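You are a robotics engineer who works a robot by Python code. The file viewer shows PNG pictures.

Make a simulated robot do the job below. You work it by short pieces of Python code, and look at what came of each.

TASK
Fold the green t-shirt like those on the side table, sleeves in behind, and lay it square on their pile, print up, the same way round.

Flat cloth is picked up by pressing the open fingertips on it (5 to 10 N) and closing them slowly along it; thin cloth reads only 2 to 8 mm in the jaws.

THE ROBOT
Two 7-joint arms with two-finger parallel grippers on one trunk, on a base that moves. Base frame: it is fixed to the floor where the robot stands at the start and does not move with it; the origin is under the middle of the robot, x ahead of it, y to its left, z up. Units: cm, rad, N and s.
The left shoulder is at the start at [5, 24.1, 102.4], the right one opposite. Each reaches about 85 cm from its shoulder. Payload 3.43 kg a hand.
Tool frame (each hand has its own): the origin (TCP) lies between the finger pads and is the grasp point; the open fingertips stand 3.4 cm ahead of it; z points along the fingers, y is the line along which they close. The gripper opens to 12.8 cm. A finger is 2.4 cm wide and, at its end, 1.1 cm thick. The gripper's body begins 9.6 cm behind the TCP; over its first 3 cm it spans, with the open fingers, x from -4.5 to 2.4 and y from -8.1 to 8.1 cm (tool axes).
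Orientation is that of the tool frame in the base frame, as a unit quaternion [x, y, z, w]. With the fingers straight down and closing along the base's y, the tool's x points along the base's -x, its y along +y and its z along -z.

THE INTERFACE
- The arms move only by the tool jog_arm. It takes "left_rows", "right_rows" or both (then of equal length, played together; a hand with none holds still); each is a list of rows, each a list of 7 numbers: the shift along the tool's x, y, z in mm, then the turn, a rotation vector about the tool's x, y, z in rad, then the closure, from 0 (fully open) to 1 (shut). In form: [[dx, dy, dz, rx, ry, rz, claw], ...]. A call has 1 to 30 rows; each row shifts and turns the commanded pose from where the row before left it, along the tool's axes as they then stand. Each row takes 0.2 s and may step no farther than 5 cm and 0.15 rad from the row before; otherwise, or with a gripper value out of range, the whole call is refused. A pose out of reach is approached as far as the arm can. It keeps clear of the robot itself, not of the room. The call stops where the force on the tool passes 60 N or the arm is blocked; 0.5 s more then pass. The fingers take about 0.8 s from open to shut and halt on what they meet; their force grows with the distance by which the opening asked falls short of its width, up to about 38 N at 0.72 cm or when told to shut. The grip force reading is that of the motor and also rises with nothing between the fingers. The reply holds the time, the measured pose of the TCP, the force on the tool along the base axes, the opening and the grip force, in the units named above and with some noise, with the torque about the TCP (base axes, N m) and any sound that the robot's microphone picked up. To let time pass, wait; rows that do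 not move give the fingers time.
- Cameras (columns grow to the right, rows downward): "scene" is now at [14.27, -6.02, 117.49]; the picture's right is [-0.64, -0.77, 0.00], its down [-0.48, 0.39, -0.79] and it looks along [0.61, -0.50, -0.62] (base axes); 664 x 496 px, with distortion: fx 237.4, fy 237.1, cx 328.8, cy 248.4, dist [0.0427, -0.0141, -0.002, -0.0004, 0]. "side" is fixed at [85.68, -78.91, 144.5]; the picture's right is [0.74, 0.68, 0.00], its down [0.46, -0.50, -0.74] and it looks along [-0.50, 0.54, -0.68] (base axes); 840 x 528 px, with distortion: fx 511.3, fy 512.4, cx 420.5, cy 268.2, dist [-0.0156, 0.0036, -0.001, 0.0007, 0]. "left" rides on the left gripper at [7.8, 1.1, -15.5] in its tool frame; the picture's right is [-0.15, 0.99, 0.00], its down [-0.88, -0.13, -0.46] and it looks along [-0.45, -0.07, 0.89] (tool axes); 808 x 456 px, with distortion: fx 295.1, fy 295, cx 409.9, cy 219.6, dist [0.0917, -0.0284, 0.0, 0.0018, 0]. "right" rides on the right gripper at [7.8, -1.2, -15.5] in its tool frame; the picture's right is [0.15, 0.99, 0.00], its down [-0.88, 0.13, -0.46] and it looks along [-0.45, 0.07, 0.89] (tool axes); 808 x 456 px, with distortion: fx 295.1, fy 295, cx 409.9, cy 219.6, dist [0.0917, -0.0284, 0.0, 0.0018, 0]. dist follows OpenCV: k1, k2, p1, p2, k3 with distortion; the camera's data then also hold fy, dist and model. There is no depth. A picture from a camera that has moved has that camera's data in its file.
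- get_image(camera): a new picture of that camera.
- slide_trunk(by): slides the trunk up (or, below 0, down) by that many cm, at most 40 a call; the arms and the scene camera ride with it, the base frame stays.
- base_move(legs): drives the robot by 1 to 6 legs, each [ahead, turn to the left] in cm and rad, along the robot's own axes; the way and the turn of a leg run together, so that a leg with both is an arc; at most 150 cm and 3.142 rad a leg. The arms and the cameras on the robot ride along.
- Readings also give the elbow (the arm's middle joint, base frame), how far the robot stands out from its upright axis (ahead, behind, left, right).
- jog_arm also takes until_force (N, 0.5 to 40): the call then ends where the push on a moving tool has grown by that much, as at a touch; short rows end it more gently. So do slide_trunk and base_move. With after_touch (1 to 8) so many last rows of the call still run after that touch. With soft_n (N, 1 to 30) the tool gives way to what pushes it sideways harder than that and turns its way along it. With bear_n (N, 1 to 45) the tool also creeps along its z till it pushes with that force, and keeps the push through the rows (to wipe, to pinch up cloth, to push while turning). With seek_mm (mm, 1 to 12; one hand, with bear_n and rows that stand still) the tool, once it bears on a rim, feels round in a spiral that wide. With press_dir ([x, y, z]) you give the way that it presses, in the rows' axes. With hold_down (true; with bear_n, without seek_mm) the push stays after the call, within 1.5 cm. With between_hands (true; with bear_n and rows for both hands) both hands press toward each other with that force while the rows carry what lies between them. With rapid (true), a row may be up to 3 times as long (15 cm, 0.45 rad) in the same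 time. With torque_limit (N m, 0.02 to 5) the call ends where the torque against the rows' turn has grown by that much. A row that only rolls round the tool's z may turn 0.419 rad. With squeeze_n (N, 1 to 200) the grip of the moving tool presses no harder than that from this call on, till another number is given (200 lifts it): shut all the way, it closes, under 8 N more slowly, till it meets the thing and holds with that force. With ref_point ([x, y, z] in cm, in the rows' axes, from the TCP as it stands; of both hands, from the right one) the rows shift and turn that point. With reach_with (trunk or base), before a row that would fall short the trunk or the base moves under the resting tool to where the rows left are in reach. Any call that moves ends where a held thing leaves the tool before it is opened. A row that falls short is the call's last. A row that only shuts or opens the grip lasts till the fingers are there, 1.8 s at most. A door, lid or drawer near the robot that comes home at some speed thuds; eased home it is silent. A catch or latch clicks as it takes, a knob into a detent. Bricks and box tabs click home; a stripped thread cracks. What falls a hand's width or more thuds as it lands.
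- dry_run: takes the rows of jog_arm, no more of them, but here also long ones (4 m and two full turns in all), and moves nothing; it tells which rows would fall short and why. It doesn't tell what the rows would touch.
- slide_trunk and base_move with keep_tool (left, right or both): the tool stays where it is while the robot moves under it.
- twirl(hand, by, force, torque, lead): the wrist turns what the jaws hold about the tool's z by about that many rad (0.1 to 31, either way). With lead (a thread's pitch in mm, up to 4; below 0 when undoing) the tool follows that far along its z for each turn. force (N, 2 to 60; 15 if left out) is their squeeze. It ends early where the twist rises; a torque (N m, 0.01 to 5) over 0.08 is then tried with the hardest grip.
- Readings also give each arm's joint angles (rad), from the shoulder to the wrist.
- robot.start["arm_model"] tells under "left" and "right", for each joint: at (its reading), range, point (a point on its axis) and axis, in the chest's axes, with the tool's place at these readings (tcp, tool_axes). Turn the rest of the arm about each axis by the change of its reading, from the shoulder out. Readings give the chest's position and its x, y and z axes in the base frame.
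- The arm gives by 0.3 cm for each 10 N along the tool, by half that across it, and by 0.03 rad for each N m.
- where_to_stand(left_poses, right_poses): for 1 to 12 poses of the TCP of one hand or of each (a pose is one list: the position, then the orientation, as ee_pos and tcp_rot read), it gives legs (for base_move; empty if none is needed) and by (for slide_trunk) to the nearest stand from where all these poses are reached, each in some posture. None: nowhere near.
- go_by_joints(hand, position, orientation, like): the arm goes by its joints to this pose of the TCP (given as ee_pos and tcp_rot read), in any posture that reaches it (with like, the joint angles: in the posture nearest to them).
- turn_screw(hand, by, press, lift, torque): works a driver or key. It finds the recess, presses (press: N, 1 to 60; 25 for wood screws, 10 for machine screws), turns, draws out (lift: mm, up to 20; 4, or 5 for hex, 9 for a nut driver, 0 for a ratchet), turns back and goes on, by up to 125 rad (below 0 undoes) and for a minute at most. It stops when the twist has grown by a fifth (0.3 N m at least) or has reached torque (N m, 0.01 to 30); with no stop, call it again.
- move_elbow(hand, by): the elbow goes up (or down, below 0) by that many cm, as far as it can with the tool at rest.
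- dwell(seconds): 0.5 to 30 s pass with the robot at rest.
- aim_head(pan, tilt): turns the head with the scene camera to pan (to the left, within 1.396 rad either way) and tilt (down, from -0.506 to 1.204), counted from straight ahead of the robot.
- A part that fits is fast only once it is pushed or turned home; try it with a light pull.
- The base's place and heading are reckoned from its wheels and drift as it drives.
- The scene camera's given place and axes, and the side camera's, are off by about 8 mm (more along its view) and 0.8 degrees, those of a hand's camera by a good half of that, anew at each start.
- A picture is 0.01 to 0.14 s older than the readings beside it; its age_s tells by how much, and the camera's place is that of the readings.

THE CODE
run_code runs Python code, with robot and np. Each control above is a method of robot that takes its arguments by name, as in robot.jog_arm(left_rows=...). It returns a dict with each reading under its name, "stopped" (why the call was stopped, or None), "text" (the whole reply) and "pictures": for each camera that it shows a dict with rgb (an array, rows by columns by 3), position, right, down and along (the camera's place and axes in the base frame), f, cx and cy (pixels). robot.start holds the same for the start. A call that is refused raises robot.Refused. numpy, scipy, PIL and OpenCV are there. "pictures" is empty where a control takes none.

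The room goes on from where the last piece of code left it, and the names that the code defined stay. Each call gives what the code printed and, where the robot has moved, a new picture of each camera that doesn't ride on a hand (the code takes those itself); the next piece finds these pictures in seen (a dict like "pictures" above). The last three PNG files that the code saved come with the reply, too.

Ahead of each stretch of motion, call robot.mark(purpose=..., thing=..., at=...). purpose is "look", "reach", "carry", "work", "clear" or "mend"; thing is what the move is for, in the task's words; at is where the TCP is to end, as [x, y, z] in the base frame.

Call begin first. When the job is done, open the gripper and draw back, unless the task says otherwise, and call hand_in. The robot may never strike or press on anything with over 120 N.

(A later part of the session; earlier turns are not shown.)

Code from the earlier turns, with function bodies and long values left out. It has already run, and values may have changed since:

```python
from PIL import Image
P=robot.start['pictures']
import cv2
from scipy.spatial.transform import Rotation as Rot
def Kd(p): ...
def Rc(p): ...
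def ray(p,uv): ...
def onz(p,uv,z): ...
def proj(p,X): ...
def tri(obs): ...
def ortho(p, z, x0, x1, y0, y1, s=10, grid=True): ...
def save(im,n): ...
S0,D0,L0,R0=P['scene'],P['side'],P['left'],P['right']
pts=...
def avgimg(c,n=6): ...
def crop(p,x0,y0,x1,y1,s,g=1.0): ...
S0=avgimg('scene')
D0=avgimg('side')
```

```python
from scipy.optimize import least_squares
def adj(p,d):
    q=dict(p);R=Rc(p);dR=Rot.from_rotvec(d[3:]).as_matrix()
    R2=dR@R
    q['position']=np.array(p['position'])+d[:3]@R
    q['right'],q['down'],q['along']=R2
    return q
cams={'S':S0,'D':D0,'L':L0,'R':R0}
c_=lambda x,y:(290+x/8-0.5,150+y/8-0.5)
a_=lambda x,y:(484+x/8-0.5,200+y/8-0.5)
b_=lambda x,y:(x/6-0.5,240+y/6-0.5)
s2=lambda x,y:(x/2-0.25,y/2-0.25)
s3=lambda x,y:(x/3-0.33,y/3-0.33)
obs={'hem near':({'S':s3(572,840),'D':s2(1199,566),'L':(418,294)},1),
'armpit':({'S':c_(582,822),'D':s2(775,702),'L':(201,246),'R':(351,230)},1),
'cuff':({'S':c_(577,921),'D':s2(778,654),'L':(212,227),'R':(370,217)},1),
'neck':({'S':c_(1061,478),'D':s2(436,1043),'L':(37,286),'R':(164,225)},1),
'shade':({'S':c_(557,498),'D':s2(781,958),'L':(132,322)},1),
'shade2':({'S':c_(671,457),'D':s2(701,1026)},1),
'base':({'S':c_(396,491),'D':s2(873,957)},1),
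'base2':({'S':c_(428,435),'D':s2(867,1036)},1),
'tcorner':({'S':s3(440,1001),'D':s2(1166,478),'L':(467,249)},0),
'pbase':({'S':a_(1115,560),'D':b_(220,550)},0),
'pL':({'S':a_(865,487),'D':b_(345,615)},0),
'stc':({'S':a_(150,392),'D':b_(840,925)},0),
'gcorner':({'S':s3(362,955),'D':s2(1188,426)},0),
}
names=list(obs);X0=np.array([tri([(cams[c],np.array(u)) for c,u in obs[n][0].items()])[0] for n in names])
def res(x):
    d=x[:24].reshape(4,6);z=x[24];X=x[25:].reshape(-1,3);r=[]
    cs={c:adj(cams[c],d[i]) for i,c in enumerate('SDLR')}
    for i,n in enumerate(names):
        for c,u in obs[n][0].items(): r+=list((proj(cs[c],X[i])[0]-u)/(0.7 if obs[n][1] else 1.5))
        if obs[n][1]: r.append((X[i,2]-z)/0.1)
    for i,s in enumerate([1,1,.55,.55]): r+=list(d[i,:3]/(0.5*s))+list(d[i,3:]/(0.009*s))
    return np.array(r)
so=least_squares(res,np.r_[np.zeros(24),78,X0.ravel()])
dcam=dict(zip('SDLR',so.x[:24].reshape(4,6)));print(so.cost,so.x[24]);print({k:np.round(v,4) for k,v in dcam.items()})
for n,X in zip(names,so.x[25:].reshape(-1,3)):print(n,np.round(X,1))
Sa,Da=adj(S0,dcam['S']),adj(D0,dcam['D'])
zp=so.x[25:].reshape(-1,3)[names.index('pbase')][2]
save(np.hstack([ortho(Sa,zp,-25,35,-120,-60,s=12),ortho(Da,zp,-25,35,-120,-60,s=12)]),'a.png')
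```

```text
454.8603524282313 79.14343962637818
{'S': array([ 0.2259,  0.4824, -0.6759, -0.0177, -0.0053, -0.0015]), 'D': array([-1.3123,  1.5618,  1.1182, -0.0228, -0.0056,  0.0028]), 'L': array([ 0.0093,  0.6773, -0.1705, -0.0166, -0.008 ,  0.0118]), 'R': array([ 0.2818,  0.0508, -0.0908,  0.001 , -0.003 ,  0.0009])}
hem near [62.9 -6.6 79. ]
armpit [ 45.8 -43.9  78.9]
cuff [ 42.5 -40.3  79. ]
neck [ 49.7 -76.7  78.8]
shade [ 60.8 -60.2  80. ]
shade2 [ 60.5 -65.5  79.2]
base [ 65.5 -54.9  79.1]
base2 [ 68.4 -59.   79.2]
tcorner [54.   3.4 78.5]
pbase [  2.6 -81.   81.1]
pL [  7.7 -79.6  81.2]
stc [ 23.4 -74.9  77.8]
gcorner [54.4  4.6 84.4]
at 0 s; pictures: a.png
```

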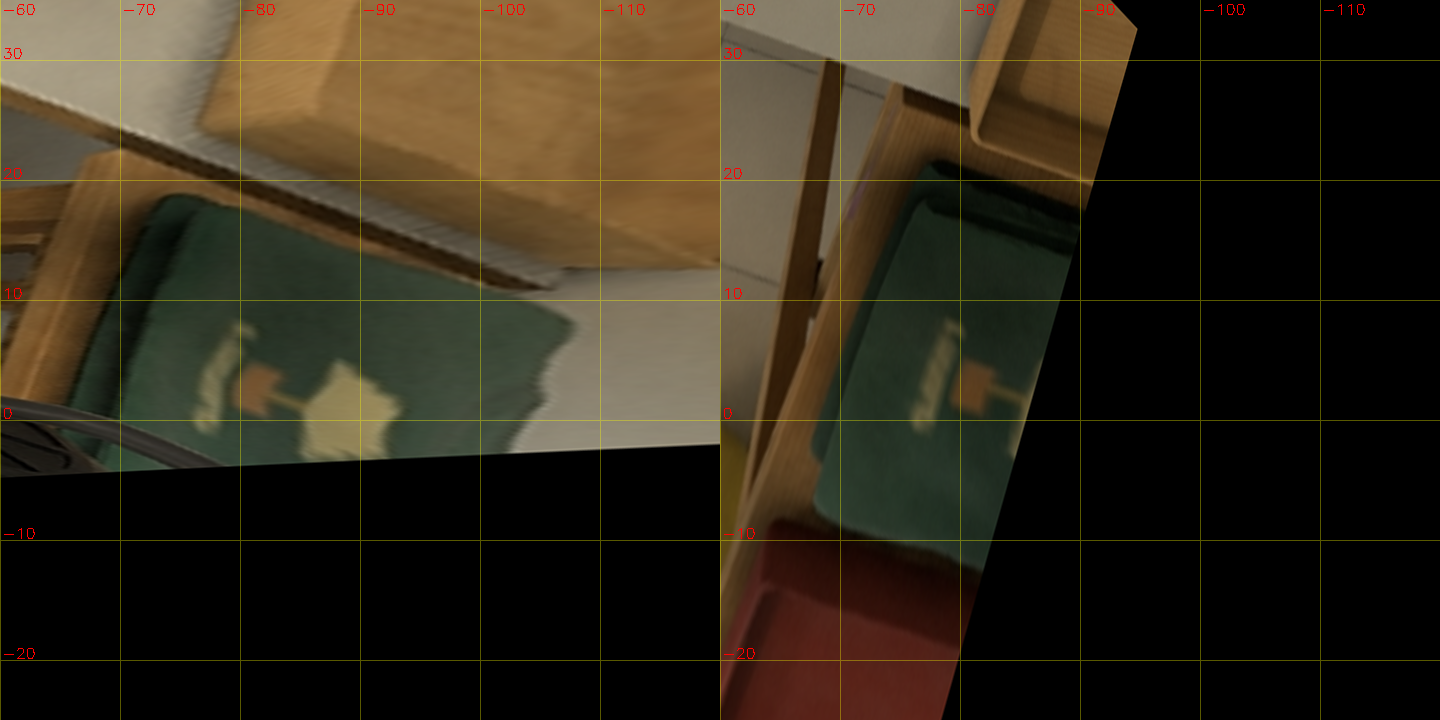

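```python
obs['shade'][0].pop('L');obs['shade2'][0]['L']=(132,322)
so=least_squares(res,np.r_[np.zeros(24),78,X0.ravel()],loss='soft_l1')
dcam=dict(zip('SDLR',so.x[:24].reshape(4,6)));print(so.cost,so.x[24]);print({k:np.round(v,4) for k,v in dcam.items()})
XX=dict(zip(names,so.x[25:].reshape(-1,3)))
for n in names:print(n,np.round(XX[n],1))
Sa,Da=adj(S0,dcam['S']),adj(D0,dcam['D'])
zt=so.x[24]
e=onz(Sa,[s3(440,1001),s3(1297,785),a_(897,155)],zt);print(e)
e2=onz(Da,[s2(1166,478),s2(200,832)],zt);print(e2)
for q in (e[2]-e[0],e[1]-e[0],e2[1]-e2[0]): print(np.arctan2(q[0],-q[1]))
TH=-0.358
U=np.array([np.cos(TH),np.sin(TH),0]);V=np.array([-np.sin(TH),np.cos(TH),0]);Z=np.array([0,0,1.])
TM=np.array([U,V,Z])
def T(X): return np.array(X,float)@TM.T     # base->table frame
def B(X): return np.array(X,float)@TM
def tcam(p):
    q=dict(p)
    for k in ('position','right','down','along'): q[k]=T(p[k])
    return q
np.set_printoptions(precision=2,suppress=True,linewidth=160)
sh={'hem n':s3(572,840),'hem f':s3(641,571),'arm n':c_(582,822),'arm f':c_(237,252),'cuff n':c_(577,921),'cuff f':c_(182,217),'tip f':c_(368,143),'neck n':c_(1061,478),'neck f':c_(887,328),'sh n':c_(1118,660),'sh f':c_(650,235),'base':c_(412,463)}
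for k,v in sh.items(): print(k,T(onz(Sa,[v],zt))[0])
zp=XX['pbase'][2]
save(np.hstack([ortho(tcam(Sa),zp,0,60,-110,-50,s=12),ortho(tcam(Da),zp,0,60,-110,-50,s=12)]),'a.png')
save(ortho(tcam(Sa),zt,30,130,-90,30,s=10),'b.png')
```

```text
7.618752273763818 78.0463745516074
{'S': array([ 0.1789, -0.1107,  0.0273, -0.0029, -0.006 ,  0.0074]), 'D': array([0.1781, 0.1271, 0.1226, 0.004 , 0.0098, 0.0049]), 'L': array([ 0.0498,  0.0485,  0.009 ,  0.0003, -0.0016, -0.0027]), 'R': array([-0.0087, -0.0649, -0.0533, -0.0011,  0.0009, -0.0016])}
hem near [63.7 -7.  78.1]
armpit [ 46.1 -44.6  78. ]
cuff [ 42.7 -41.   78. ]
neck [ 49.9 -77.8  78. ]
shade [ 61.8 -59.3  78.1]
shade2 [ 61.2 -65.8  78.1]
base [ 66.2 -55.   78. ]
base2 [ 69.3 -59.1  78.1]
tcorner [54.6  3.1 77.5]
pbase [  2.9 -82.5  80.7]
pL [  8.1 -81.   80.8]
stc [ 23.7 -76.1  77.2]
gcorner [54.9  4.4 83.4]
[[  54.33030436    2.91126862   78.04637455]
 [  32.38099382  -55.58949379   78.04637455]
 [  11.38099532 -113.6289812    78.04637455]]
[[ 54.89656942   2.36505803  78.04637455]
 [ 23.95107802 -81.87601988  78.04637455]]
-0.35309183206277034
-0.35894337127931913
-0.35204211068552854
hem n [62.09 15.82 78.05]
hem f [111.31  12.27  78.05]
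arm n [ 58.72 -25.63  78.05]
arm f [107.9  -29.01  78.05]
cuff n [ 54.31 -23.35  78.05]
cuff f [113.4  -27.59  78.05]
tip f [121.09 -41.27  78.05]
neck n [ 73.49 -55.12  78.05]
neck f [ 88.97 -56.4   78.05]
sh n [ 61.1  -48.54  78.05]
sh f [103.23 -50.79  78.05]
base [ 83.56 -29.34  78.05]
at 0 s; pictures: a.png, b.png
```

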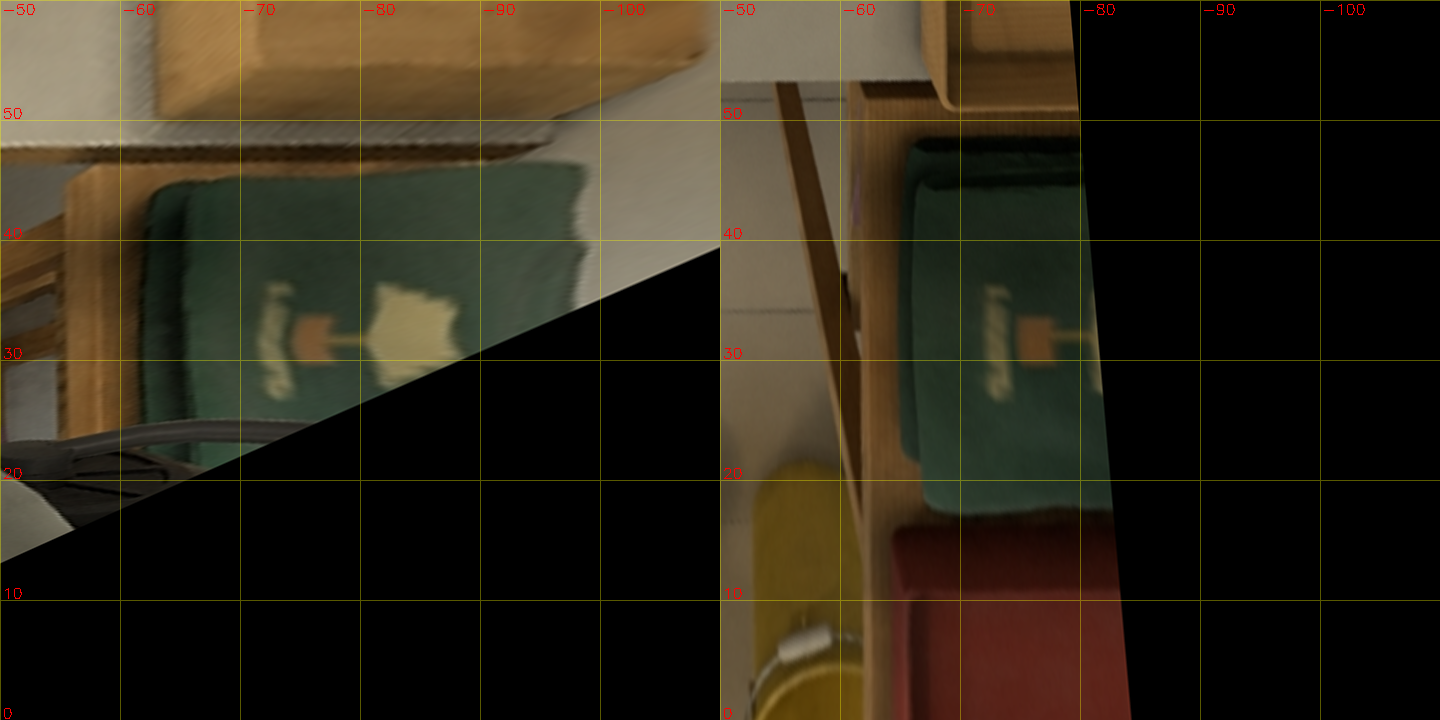

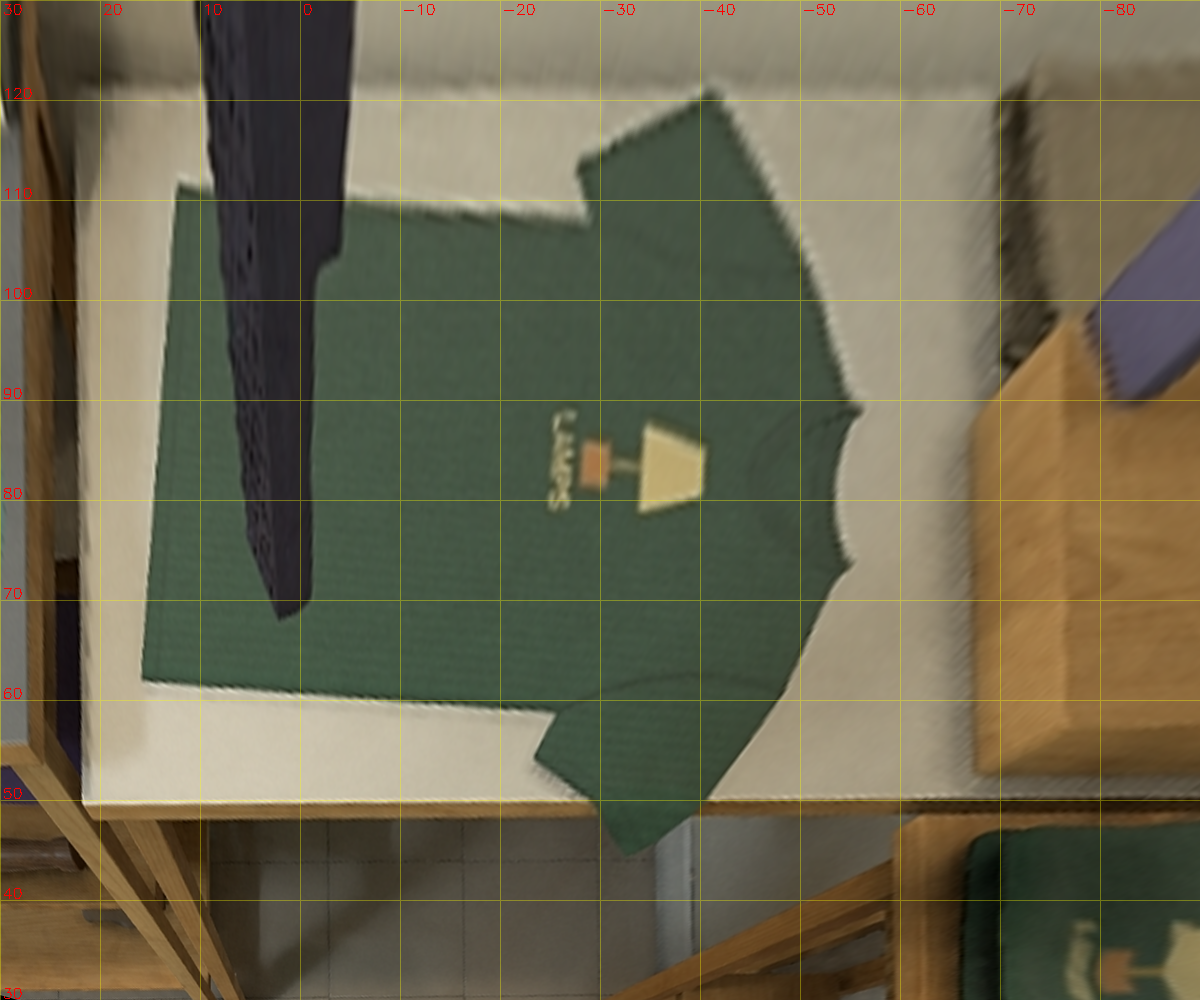

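```python
def mirror(p):
    q=dict(p);M=np.array([1,-1,1.])
    for k in ('position','right','down','along'): q[k]=np.array(p[k])*M
    return q
print(tri([(Da,np.array(s2(757,343))),(mirror(Da),np.array(s2(905,265)))]))
print(tri([(Da,np.array(s2(745,252))),(mirror(Da),np.array(s2(925,180)))]))
for z in (60,70,80,90): print(z,onz(R0,[(605,65),(660,78),(740,85)],z).round(1).tolist())
print(onz(L0,[(365,58),(470,40)],15))
AM=robot.start['arm_model']
def fk(h,q,full=False):
    m=AM[h];R=np.eye(3);t=np.zeros(3);pts=[];axs=[]
    for i in range(7):
        a=np.array(m['axis'][i]);a=a/np.linalg.norm(a);p=np.array(m['point'][i])
        pts.append(R@p+t);axs.append(R@a)
        Ri=Rot.from_rotvec(a*(q[i]-m['at'][i])).as_matrix()
        t=R@(p-Ri@p)+t;R=R@Ri
    P_=R@np.array(m['tcp'])+t;Rt=R@np.array(m['tool_axes']).T
    return (P_,Rt,np.array(pts),np.array(axs)) if full else (P_,Rt)
def ik(h,P_,Rt,q0,it=60):
    q=np.array(q0,float);rg=np.array(AM[h]['range'])
    for k in range(it):
        p,R,pts,axs=fk(h,q,True)
        e=np.r_[P_-p,20*Rot.from_matrix(Rt@R.T).as_rotvec()]
        if np.linalg.norm(e)<0.02:break
        J=np.vstack([np.cross(axs,p-pts).T,20*axs.T])
        dq=J.T@np.linalg.solve(J@J.T+2*np.eye(6),e)
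        dq*=min(1,0.2/np.abs(dq).max());q=np.clip(q+dq,rg[:,0]+.02,rg[:,1]-.02)
    return q,np.linalg.norm(e)
for h in ('left','right'):
    p,R,pts,axs=fk(h,AM[h]['at'],True);print(np.linalg.norm(pts[3]-pts[1]),np.linalg.norm(pts[5]-pts[3]),np.linalg.norm(p-pts[5]))
def Rdown(yaw):  # tool x points along heading yaw, z down
    x=np.array([np.cos(yaw),np.sin(yaw),0]);z=np.array([0,0,-1.]);return np.c_[x,np.cross(z,x),z]
for h,s in (('left',1),('right',-1)):
  for yaw in (np.pi/2,-np.pi/2):
    q=np.array(AM[h]['at']);p0,R0_=fk(h,q)
    print(h,yaw)
    way=[(45,31*s,-28),(57,31*s,-4),(29,31*s,-28),(58,31*s,-28),(30,31*s,-4)]
    ya=np.pi;yb=yaw if yaw>0 else yaw+2*np.pi
    for w in way:
        for t in np.linspace(0,1,12):
            q,e=ik(h,p0+(np.array(w)-p0)*t,Rdown(ya+(yb-ya)*t),q)
        p0=np.array(w,float);ya=yb
        print('  ',w,q,round(e,2),fk(h,q,True)[2][3])
```

```text
(array([ 10.9 , -12.74,  82.01]), [array([0.4, 0.6]), array([-0.2, -0.5])])
(array([ 11.93, -14.18,  93.45]), [array([1.6, 3.2]), array([-1.1, -2.8])])
60 [[12.1, 0.5, 60.0], [13.0, 12.0, 60.0], [12.2, 27.8, 60.0]]
70 [[12.9, -5.1, 70.0], [13.6, 4.7, 70.0], [12.9, 18.2, 70.0]]
80 [[13.6, -10.7, 80.0], [14.2, -2.6, 80.0], [13.7, 8.5, 80.0]]
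90 [[14.3, -16.3, 90.0], [14.8, -9.9, 90.0], [14.4, -1.1, 90.0]]
[[ 18.37 -16.94  15.  ]
 [ 18.61  16.57  15.  ]]
31.063119611526464 30.0699218489174 23.60006144059799
31.06794006689211 30.072839905802045 23.600211863455804
left 1.5707963267948966
   (45, 31, -28) [ 1.58  1.05 -1.73  1.82 -1.6   1.43 -2.98] 19.26 [22.11 50.05 -0.1 ]
   (57, 31, -4) [ 1.84  0.59 -1.38  0.97 -1.57  1.98 -2.98] 26.59 [30.69 39.85  7.57]
   (29, 31, -28) [ 1.36  1.44 -1.54  2.42 -1.73  1.47 -2.98] 14.9 [10.8  54.61 -1.18]
   (58, 31, -28) [ 1.52  0.69 -1.64  1.15 -1.57  1.46 -2.98] 25.44 [30.13 42.33 -1.32]
   (30, 31, -4) [ 1.48  1.06 -0.66  2.06 -1.03  1.99 -2.98] 14.76 [21.29 50.57  0.05]
left -1.5707963267948966
   (45, 31, -28) [ 2.17  0.82 -2.55  1.81 -1.25  1.01 -0.87] 0.01 [24.02 46.09 10.97]
   (57, 31, -4) [ 2.24  0.49 -2.3   0.96 -0.89  1.64 -1.3 ] 0.01 [27.79 37.41 16.39]
   (29, 31, -28) [ 2.3   1.36 -2.55  2.42 -1.67  1.3  -0.57] 0.01 [11.74 54.2   3.84]
   (58, 31, -28) [ 1.82  0.59 -2.24  1.13 -1.13  1.21 -1.18] 0.01 [31.08 40.08  5.47]
   (30, 31, -4) [ 2.78  1.2  -2.19  2.15 -0.96  1.81 -0.68] 0.0 [10.6  52.46 11.41]
right 1.5707963267948966
   (45, -31, -28) [-0.83  2.55  0.29  1.81 -0.96  0.78 -1.02] 0.02 [ 25.45 -41.04  16.14]
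   (57, -31, -4) [-1.05  2.55  1.21  0.96 -1.18  1.77 -1.22] 1.28 [ 28.47 -39.97  12.75]
   (29, -31, -28) [-1.13  1.72  0.92  2.42 -1.69  1.38 -0.58] 0.02 [ 11.21 -54.51   1.58]
   (58, -31, -28) [-1.13  2.55  0.66  1.15 -0.93  1.1  -1.24] 5.8 [ 29.52 -40.49   9.78]
   (30, -31, -4) [-0.08  2.06  0.6   2.15 -0.89  1.67 -0.78] 0.0 [  7.94 -50.99  15.3 ]
right -1.5707963267948966
   (45, -31, -28) [-1.13  2.13  1.01  1.8  -1.41  1.24 -2.98] 21.22 [ 21.6  -49.53   6.61]
   (57, -31, -4) [-1.13  2.53  1.7   0.92 -1.46  1.96 -2.98] 28.08 [ 28.96 -40.17  11.54]
   (29, -31, -28) [-1.    1.75  0.78  2.42 -1.69  1.35 -2.98] 14.54 [ 11.54 -54.38   2.48]
   (58, -31, -28) [-1.13  2.35  1.32  1.17 -1.2   1.42 -2.98] 35.22 [ 26.17 -44.81   9.4 ]
   (30, -31, -4) [-1.13  1.89  1.95  2.12 -1.02  1.99 -2.98] 14.39 [ 14.99 -53.01   5.51]
at 0 s; pictures: none, as the robot has not moved
```

```python
from scipy.optimize import fsolve
def drive(s,legs):
    x,y,h=s
    for L,a in legs:
        c=L if abs(a)<1e-6 else 2*L/a*np.sin(a/2)
        x+=c*np.cos(h+a/2);y+=c*np.sin(h+a/2);h+=a
    return np.array([x,y,h])
s0=robot.start['robot x, y, heading'];tg=B([26,-17,0])
f=lambda p:drive(s0,[(8,p[0]),(p[1],TH-p[0])])[:2]-tg[:2]
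p=fsolve(f,[-1.5,25]);legs=[[8,float(p[0])],[float(p[1]),float(TH-p[0])]];print(legs,tg)
def show(r):
    global last
    last=r
    print('t',r['clock'],'stopped',r['stopped'],'base',T([*r['robot x, y, heading'][:2],0])[:2],round(r['robot x, y, heading'][2]-TH,3),'chest z',r['chest position'][2])
    for h in ('left','right'):
        print(' ',h,T(r[h+'_ee_pos']),'F',T(r[h+'_wrist_force']),'gap',r[h+'_finger_gap'],'grip',r[h+'_grip_force'],'q',np.array(r[h+'_joint angles']))
robot.mark(purpose='reach',thing='green t-shirt',at=B([72.5,12.4,81.4]).tolist())
show(robot.slide_trunk(by=15))
show(robot.base_move(legs=legs))
r=robot.aim_head(pan=0,tilt=0.95);show(r);print(r['text'])
```

```text
[[8, -1.6065380156722575], [25.276842428993884, 1.2485380156722576]] [ 18.39 -25.03   0.  ]
t 2.4 stopped None base [ 0.33 -0.08] 0.358 chest z 117.33
  left [ 29.65   6.98 124.59] F [ 2.19 -0.14  0.  ] gap 12.8 grip 0.1 q [ 2.54  0.09 -1.68  1.43 -0.61  1.7  -1.79]
  right [ 36.03 -25.29 127.14] F [-0.87  4.05 -1.6 ] gap 12.8 grip 0.0 q [ 0.38  2.4   0.22  1.81 -0.59  1.9  -2.8 ]
t 9.9 stopped None base [ 25.89 -16.49] 0.005 chest z 117.34
  left [ 56.47 -20.07 124.67] F [ 1.87 -0.15  0.1 ] gap 12.8 grip 0.1 q [ 2.54  0.08 -1.68  1.43 -0.61  1.7  -1.79]
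  right [ 51.3  -52.49 127.19] F [0.66 3.66 0.9 ] gap 12.8 grip 0.1 q [ 0.38  2.4   0.23  1.81 -0.59  1.9  -2.8 ]
t 11.0 stopped None base [ 25.91 -16.49] 0.005 chest z 117.34
  left [ 56.53 -20.04 124.66] F [ 1.81 -0.28  0.5 ] gap 12.8 grip 0.0 q [ 2.54  0.08 -1.68  1.43 -0.61  1.7  -1.79]
  right [ 51.36 -52.47 127.18] F [0.72 2.94 1.  ] gap 12.8 grip 0.0 q [ 0.38  2.4   0.23  1.81 -0.59  1.9  -2.8 ]
clock: 11.0
left_ee_pos: [45.92, -38.58, 124.66]
left_tcp_rot: [0.175, 0.985, -0.001, -0.001]
left_wrist_force: [1.6, -0.9, 0.5]
left_moment: [0.24, 0.43, -0.19]
left_finger_gap: 12.8
left_grip_force: 0.0
left_joint angles: [2.541, 0.084, -1.677, 1.426, -0.609, 1.696, -1.789]
left_elbow: [48.8, -9.1, 142.8]
right_ee_pos: [29.72, -67.14, 127.18]
right_tcp_rot: [0.174, 0.985, 0.002, 0.0]
right_wrist_force: [1.7, 2.5, 1.0]
right_moment: [-0.48, 0.15, -0.14]
right_finger_gap: 12.8
right_grip_force: 0.0
right_joint angles: [0.377, 2.396, 0.227, 1.812, -0.592, 1.897, -2.798]
right_elbow: [1.8, -66.0, 139.5]
trunk travel left (down, up): [-34.5, 5.6]
robot x, y, heading: [18.49, -24.52, -0.353]
stands out: [35.0, 28.0, 30.0, 52.0]
chest position: [18.88, -24.51, 117.34]
chest axes: [[0.9386, -0.345, 0.0], [0.345, 0.9386, 0.0], [0.0, 0.0, 1.0]]
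head pan, tilt: [-0.578, 0.714]
cut short: leg 1
at 11 s; pictures: scene, side
```

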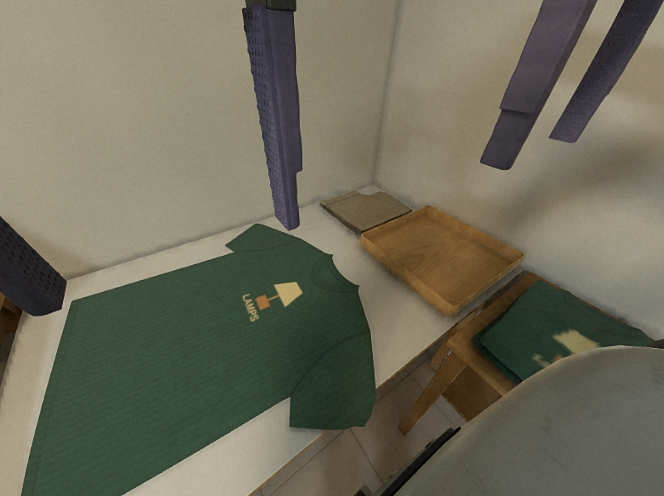

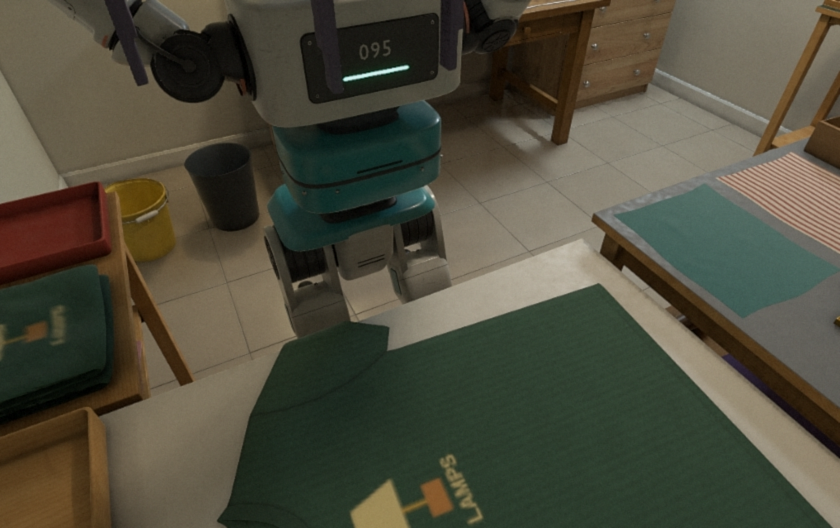

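```python
def scene(n=4): return tcam(adj(avgimg('scene',n),dcam['S']))
def side(n=3): return tcam(adj(avgimg('side',n),dcam['D']))
S1=scene()
save(ortho(S1,zt,10,130,-115,30,s=9),'a.png')
def pose(h,r=None):
    r=r or last
    return T(r[h+'_ee_pos']),TM@Rot.from_quat(r[h+'_tcp_rot']).as_matrix()
def rows_from(p0,R0_,path):
    rows=[]
    for p,R,c in path:
        rows.append([*map(float,10*R0_.T@(p-p0)),*map(float,Rot.from_matrix(R0_.T@R).as_rotvec()),float(c)]);p0,R0_=p,R
    return rows
def ease(n): 
    t=np.linspace(0,1,n+1)[1:];return 0.45*t+0.55*(t*t*(3-2*t))
def slerp(Ra,Rb,t): return Ra@Rot.from_rotvec(t*Rot.from_matrix(Ra.T@Rb).as_rotvec()).as_matrix()
def bez(Ps,t):
    Ps=[np.array(p,float) for p in Ps]
    while len(Ps)>1: Ps=[(1-t)*a+t*b for a,b in zip(Ps,Ps[1:])]
    return Ps[0]
def curve(h,ctrl,R1,c0,c1,n):
    p0,R0_=pose(h)
    return rows_from(p0,R0_,[(bez([p0]+list(ctrl),t),slerp(R0_,R1,t),c0+(c1-c0)*t) for t in ease(n)])
cl=lambda gap:1-gap/12.8
hc=np.array([86.7,14.05,0]);ax=np.array([-0.078,-0.997,0]);wx=np.array([0.997,-0.078,0])
SP=lambda l,w,z:hc+ax*l+wx*w+Z*z
ya=np.arctan2(ax[1],ax[0])
pL=SP(2.5,-14,83.5);pR=SP(63.3,-14,83.5);print(pL,pR)
lr=curve('left',[pL+[0,0,18],pL],Rdown(ya),0,cl(5.5),18);rr=curve('right',[pR+[0,0,18],pR],Rdown(ya+np.pi),0,cl(5.5),18)
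print(np.abs(np.array(lr)).max(0),np.abs(np.array(rr)).max(0))
print(robot.dry_run(left_rows=lr,right_rows=rr)['text'])
```

```text
[72.55 12.65 83.5 ] [ 67.8  -47.97  83.5 ]
[25.82 27.04 29.31  0.    0.    0.11  0.57] [14.15 10.75 31.5   0.    0.    0.12  0.57]
every row is in reach
at 11 s; pictures: scene, side, a.png
```

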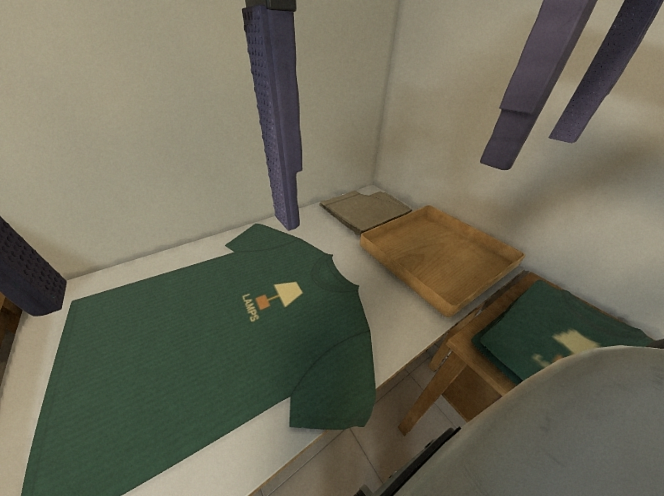

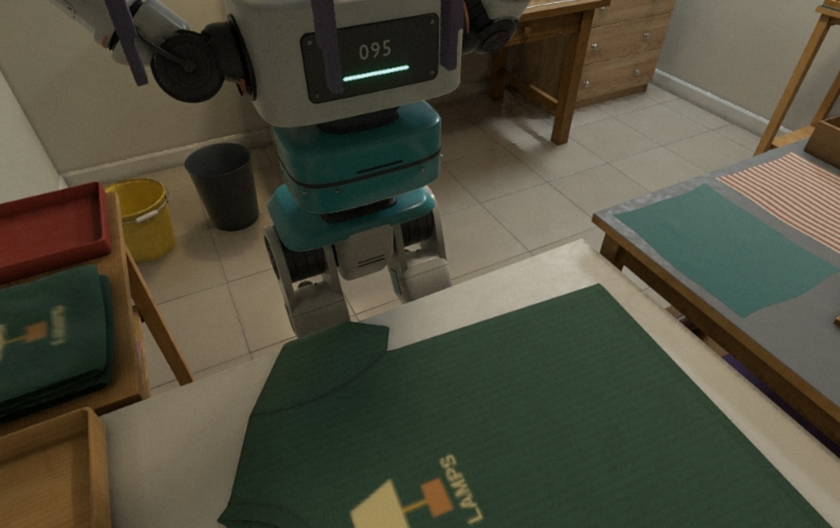

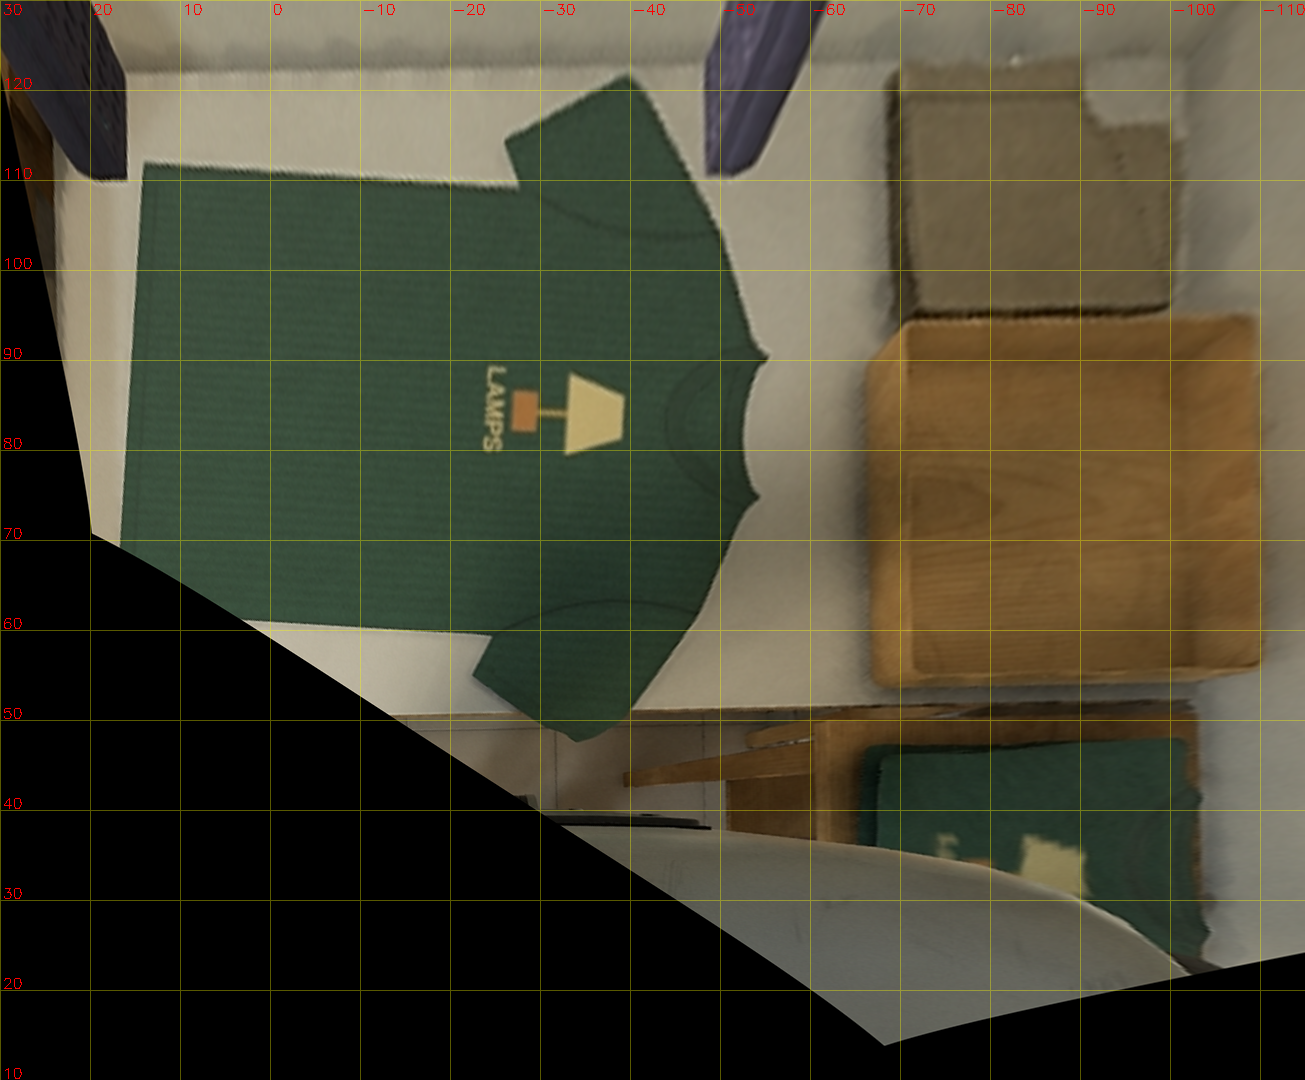

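```python
hc=np.array([87.2,15.4,0]);ax=np.array([-0.066,-0.998,0]);wx=np.array([0.998,-0.066,0])
ya=np.arctan2(ax[1],ax[0])
pL=SP(2.5,-14,84);pR=SP(63.3,-14,84);print(pL,pR)
lr=curve('left',[pL+[0,0,18],pL],Rdown(ya),0,cl(5.5),18);rr=curve('right',[pR+[0,0,18],pR],Rdown(ya+np.pi),0,cl(5.5),18)
robot.mark(purpose='reach',thing='green t-shirt, near fold line',at=B(pL).tolist())
show(robot.jog_arm(left_rows=lr,right_rows=rr))
r=robot.aim_head(pan=0,tilt=0.95);show(r);print(r['head pan, tilt'])
def hand(h):
    return tcam(adj(robot.get_image(camera=h)['pictures'][h],dcam[h[0].upper()]))
Lh,Rh=hand('left'),hand('right')
save(np.vstack([Lh['rgb'],Rh['rgb']]),'a.png')
S2=scene()
save(ortho(S2,zt,40,130,-70,30,s=10),'b.png')
save(np.hstack([ortho(Lh,zt,55,90,-10,25,s=16),ortho(Rh,zt,55,90,-60,-25,s=16)]),'c.png')
```

```text
[73.06 13.83 84.  ] [ 69.05 -46.85  84.  ]
t 15.3 stopped None base [ 25.91 -16.49] 0.005 chest z 117.35
  left [73.04 13.88 84.01] F [ 1.19 -1.48  0.2 ] gap 5.4 grip 0.0 q [ 1.78  0.88 -2.19  1.69 -1.48  1.11 -0.89]
  right [ 69.09 -46.8   83.98] F [ 0.46  3.05 -1.1 ] gap 5.45 grip 0.0 q [-1.    2.42  0.41  1.87 -1.26  0.77 -0.74]
t 16.7 stopped None base [ 25.91 -16.49] 0.005 chest z 117.35
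  left [73.03 13.89 84.03] F [ 1.1  -1.51  0.2 ] gap 5.4 grip 0.0 q [ 1.79  0.88 -2.19  1.69 -1.48  1.11 -0.89]
  right [ 69.09 -46.81  83.99] F [ 0.46  3.05 -1.  ] gap 5.45 grip 0.1 q [-1.    2.42  0.41  1.87 -1.26  0.77 -0.74]
[0.0, 0.949]
at 17 s; pictures: scene, side, a.png, b.png, c.png
```

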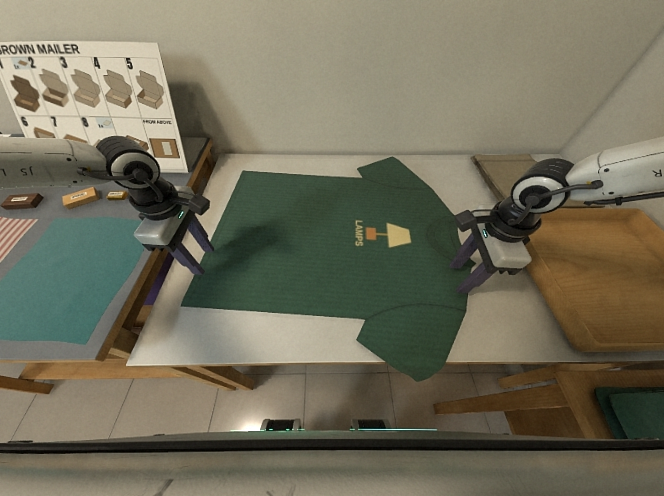

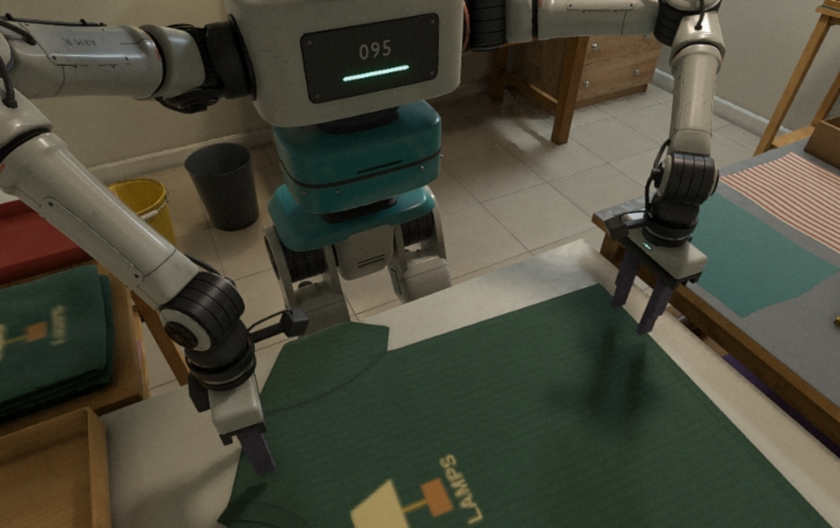

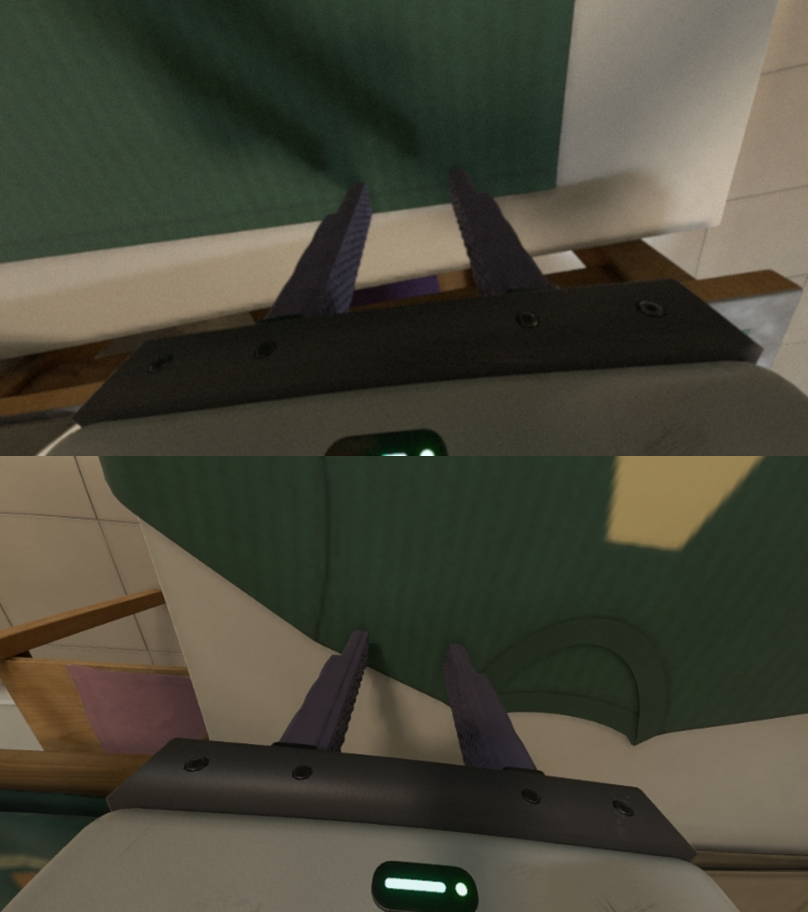

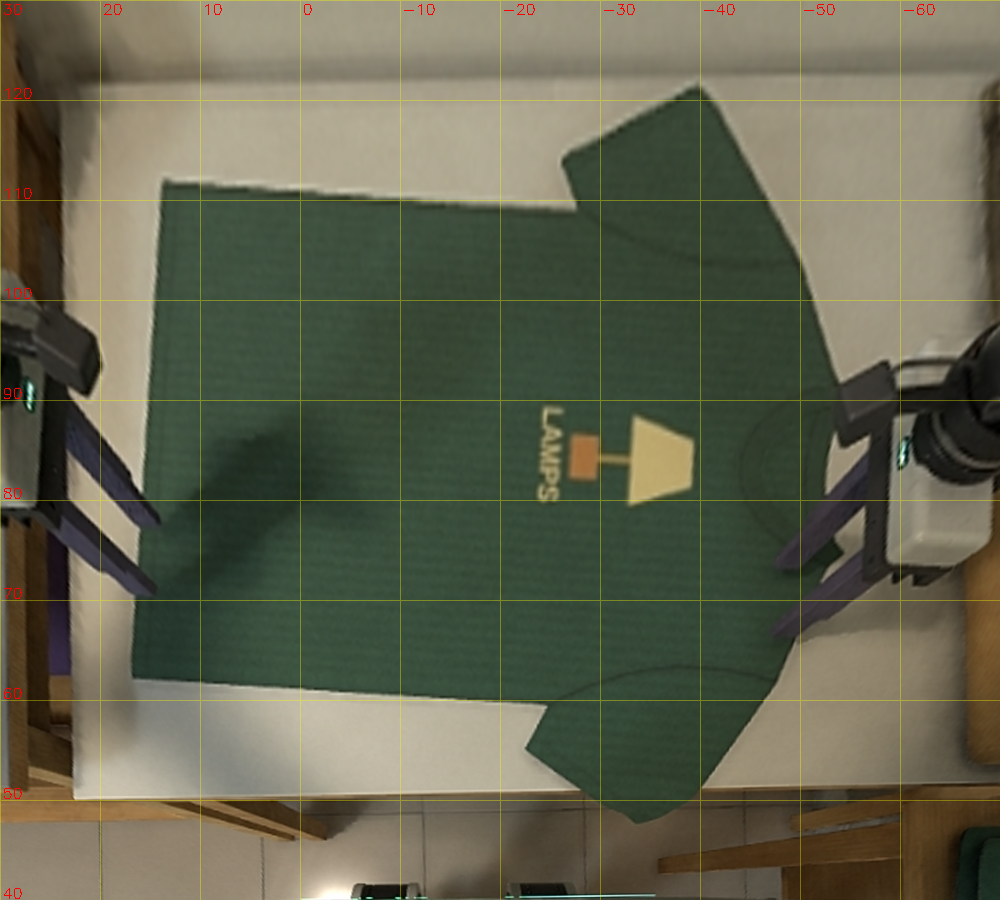

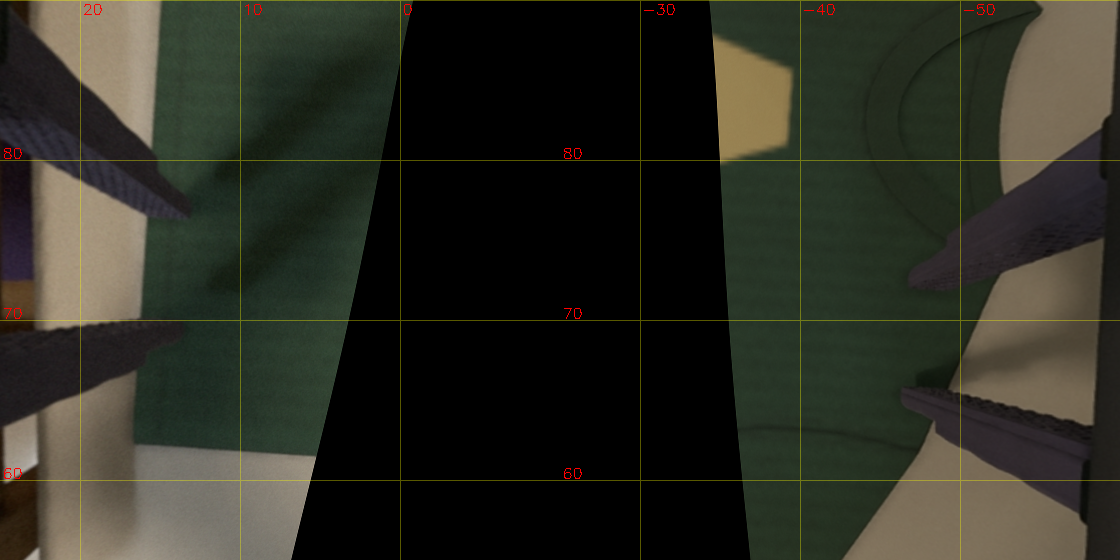

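```python
def through(h,way,c=1):
    p0,R0_=pose(h)
    return rows_from(p0,R0_,[(np.array(p,float),R,c) for p,R in way])
RL,RR=Rdown(-np.pi/2),Rdown(np.pi/2)
way=[(84,107),(70,95),(57,83),(57,90),(85,90),(85,81.2),(58,107),(86,83)]
lr=through('left',[((u,13.9,z),RL) for u,z in way]);rr=through('right',[((u,-47,z),RR) for u,z in way])
print(robot.dry_run(left_rows=lr,right_rows=rr)['text'])
```

```text
right hand would fall short: row 5, 6, 7, 8 (row 5: joint 1, 2 at its end (1 is at the shoulder); short by 2.7 cm and 0.0 rad; another posture of the arm reaches the last pose; with reach_with the robot looks for a place from which the rows are in reach)
at 17 s; pictures: scene, side
```

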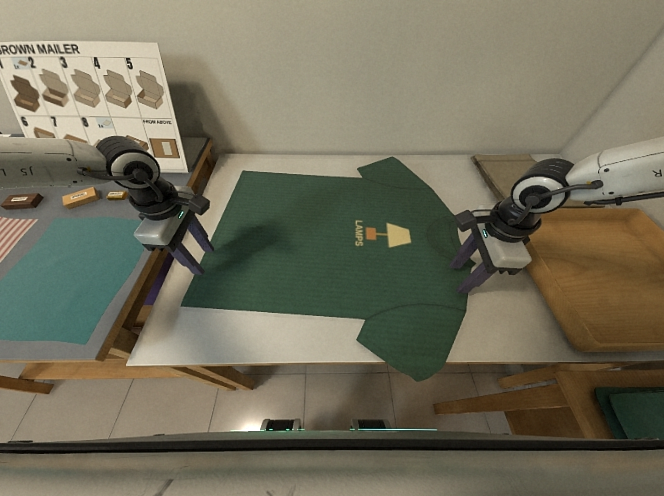

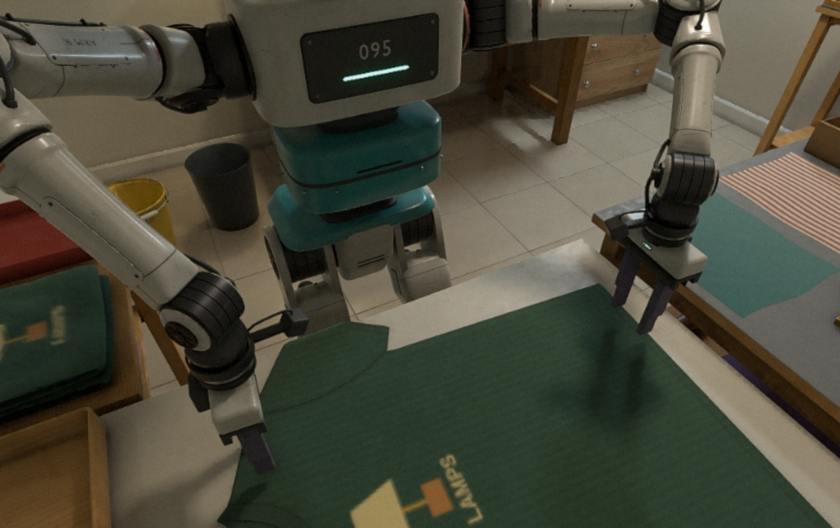

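```python
robot.mark(purpose='reach',thing='green t-shirt, near fold line',at=B([73.05,13.9,81.2]).tolist())
c=cl(5.5)
rows=[[0,0,9,0,0,0,c],[0,0,9,0,0,0,c]]
show(robot.jog_arm(left_rows=rows,right_rows=rows))
rows=[[0,0,0,0,0,0,c]]*8
r=robot.jog_arm(left_rows=rows,right_rows=rows,bear_n=7);show(r);print(r['text'])
```

```text
t 17.4 stopped None base [ 25.91 -16.49] 0.005 chest z 117.35
  left [73.06 13.87 82.2 ] F [0.42 0.58 0.6 ] gap 5.4 grip 0.1 q [ 1.74  0.87 -2.19  1.67 -1.5   1.07 -0.89]
  right [ 69.09 -46.8   82.21] F [0.93 2.38 0.3 ] gap 5.45 grip 0.1 q [-1.05  2.44  0.41  1.85 -1.28  0.73 -0.73]
t 19.2 stopped None base [ 25.91 -16.49] 0.005 chest z 117.35
  left [73.07 13.86 81.63] F [0.4  0.36 6.8 ] gap 5.4 grip 0.5 q [ 1.73  0.86 -2.19  1.66 -1.5   1.06 -0.89]
  right [ 69.09 -46.78  81.61] F [-1.31  1.22  7.1 ] gap 5.45 grip 0.0 q [-1.07  2.44  0.41  1.84 -1.29  0.72 -0.72]
clock: 19.2
left_ee_pos: [73.29, -12.62, 81.63]
left_tcp_rot: [-0.543, 0.84, -0.002, 0.0]
left_wrist_force: [0.5, 0.2, 6.8]
left_mean force: [1.0, 0.19, 4.02]
left_moment: [0.07, 0.15, -0.25]
left_finger_gap: 5.4
left_grip_force: 0.5
left_joint angles: [1.728, 0.859, -2.19, 1.662, -1.503, 1.063, -0.89]
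left_elbow: [59.7, 10.1, 119.6]
right_ee_pos: [48.32, -68.02, 81.61]
right_tcp_rot: [0.841, 0.542, 0.0, -0.001]
right_wrist_force: [-0.8, 1.6, 7.1]
right_mean force: [0.03, 1.96, 4.43]
right_moment: [-0.48, 0.1, 0.17]
right_finger_gap: 5.45
right_grip_force: 0.0
right_joint angles: [-1.066, 2.445, 0.405, 1.836, -1.292, 0.716, -0.721]
right_elbow: [29.4, -74.6, 127.5]
left joints allow a turn about the tool's z of: [2.094, -3.84]
right joints allow a turn about the tool's z of: [3.665, -2.269]
trunk travel left (down, up): [-34.5, 5.6]
robot x, y, heading: [18.49, -24.52, -0.353]
stands out: [54.0, 28.0, 54.0, 51.0]
chest position: [18.8, -24.48, 117.35]
chest axes: [[0.9386, -0.345, 0.001], [0.345, 0.9386, -0.0001], [-0.0009, 0.0004, 1.0]]
head pan, tilt: [0.0, 0.949]
at 19 s; pictures: scene, side
```

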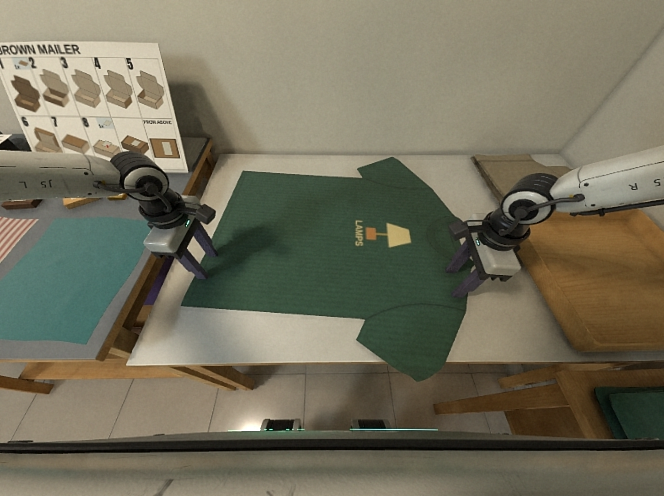

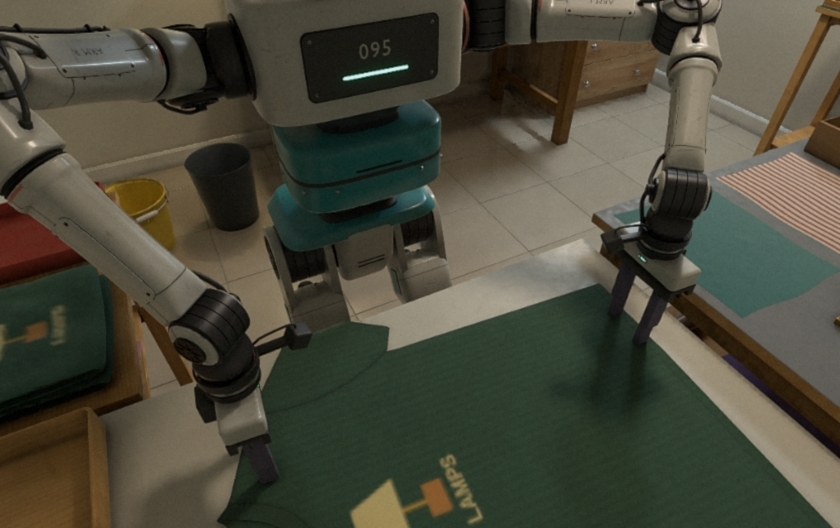

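```python
rows=[[0,0,0,0,0,0,float(x)] for x in np.linspace(c,1,9)[1:]]+[[0,0,0,0,0,0,1]]*2
r=robot.jog_arm(left_rows=rows,right_rows=rows,bear_n=7);show(r)
def hands(n='a.png'):
    global Lh,Rh
    Lh,Rh=hand('left'),hand('right')
    im=np.vstack([Lh['rgb'],Rh['rgb']]).astype(float)/255
    save(cv2.resize((im**(1/1.4)*255).astype(np.uint8),None,fx=1.4,fy=1.4,interpolation=cv2.INTER_CUBIC),n)
hands()
```

```text
t 27.8 stopped None base [ 25.91 -16.49] 0.005 chest z 117.35
  left [73.   13.83 81.62] F [-0.28 -0.11  6.9 ] gap 0.68 grip 3.7 q [ 1.73  0.86 -2.19  1.67 -1.51  1.06 -0.89]
  right [ 69.12 -46.76  81.61] F [1.78 4.08 7.2 ] gap 0.62 grip 3.9 q [-1.06  2.44  0.4   1.84 -1.3   0.71 -0.72]
at 28 s; pictures: scene, side, a.png
```

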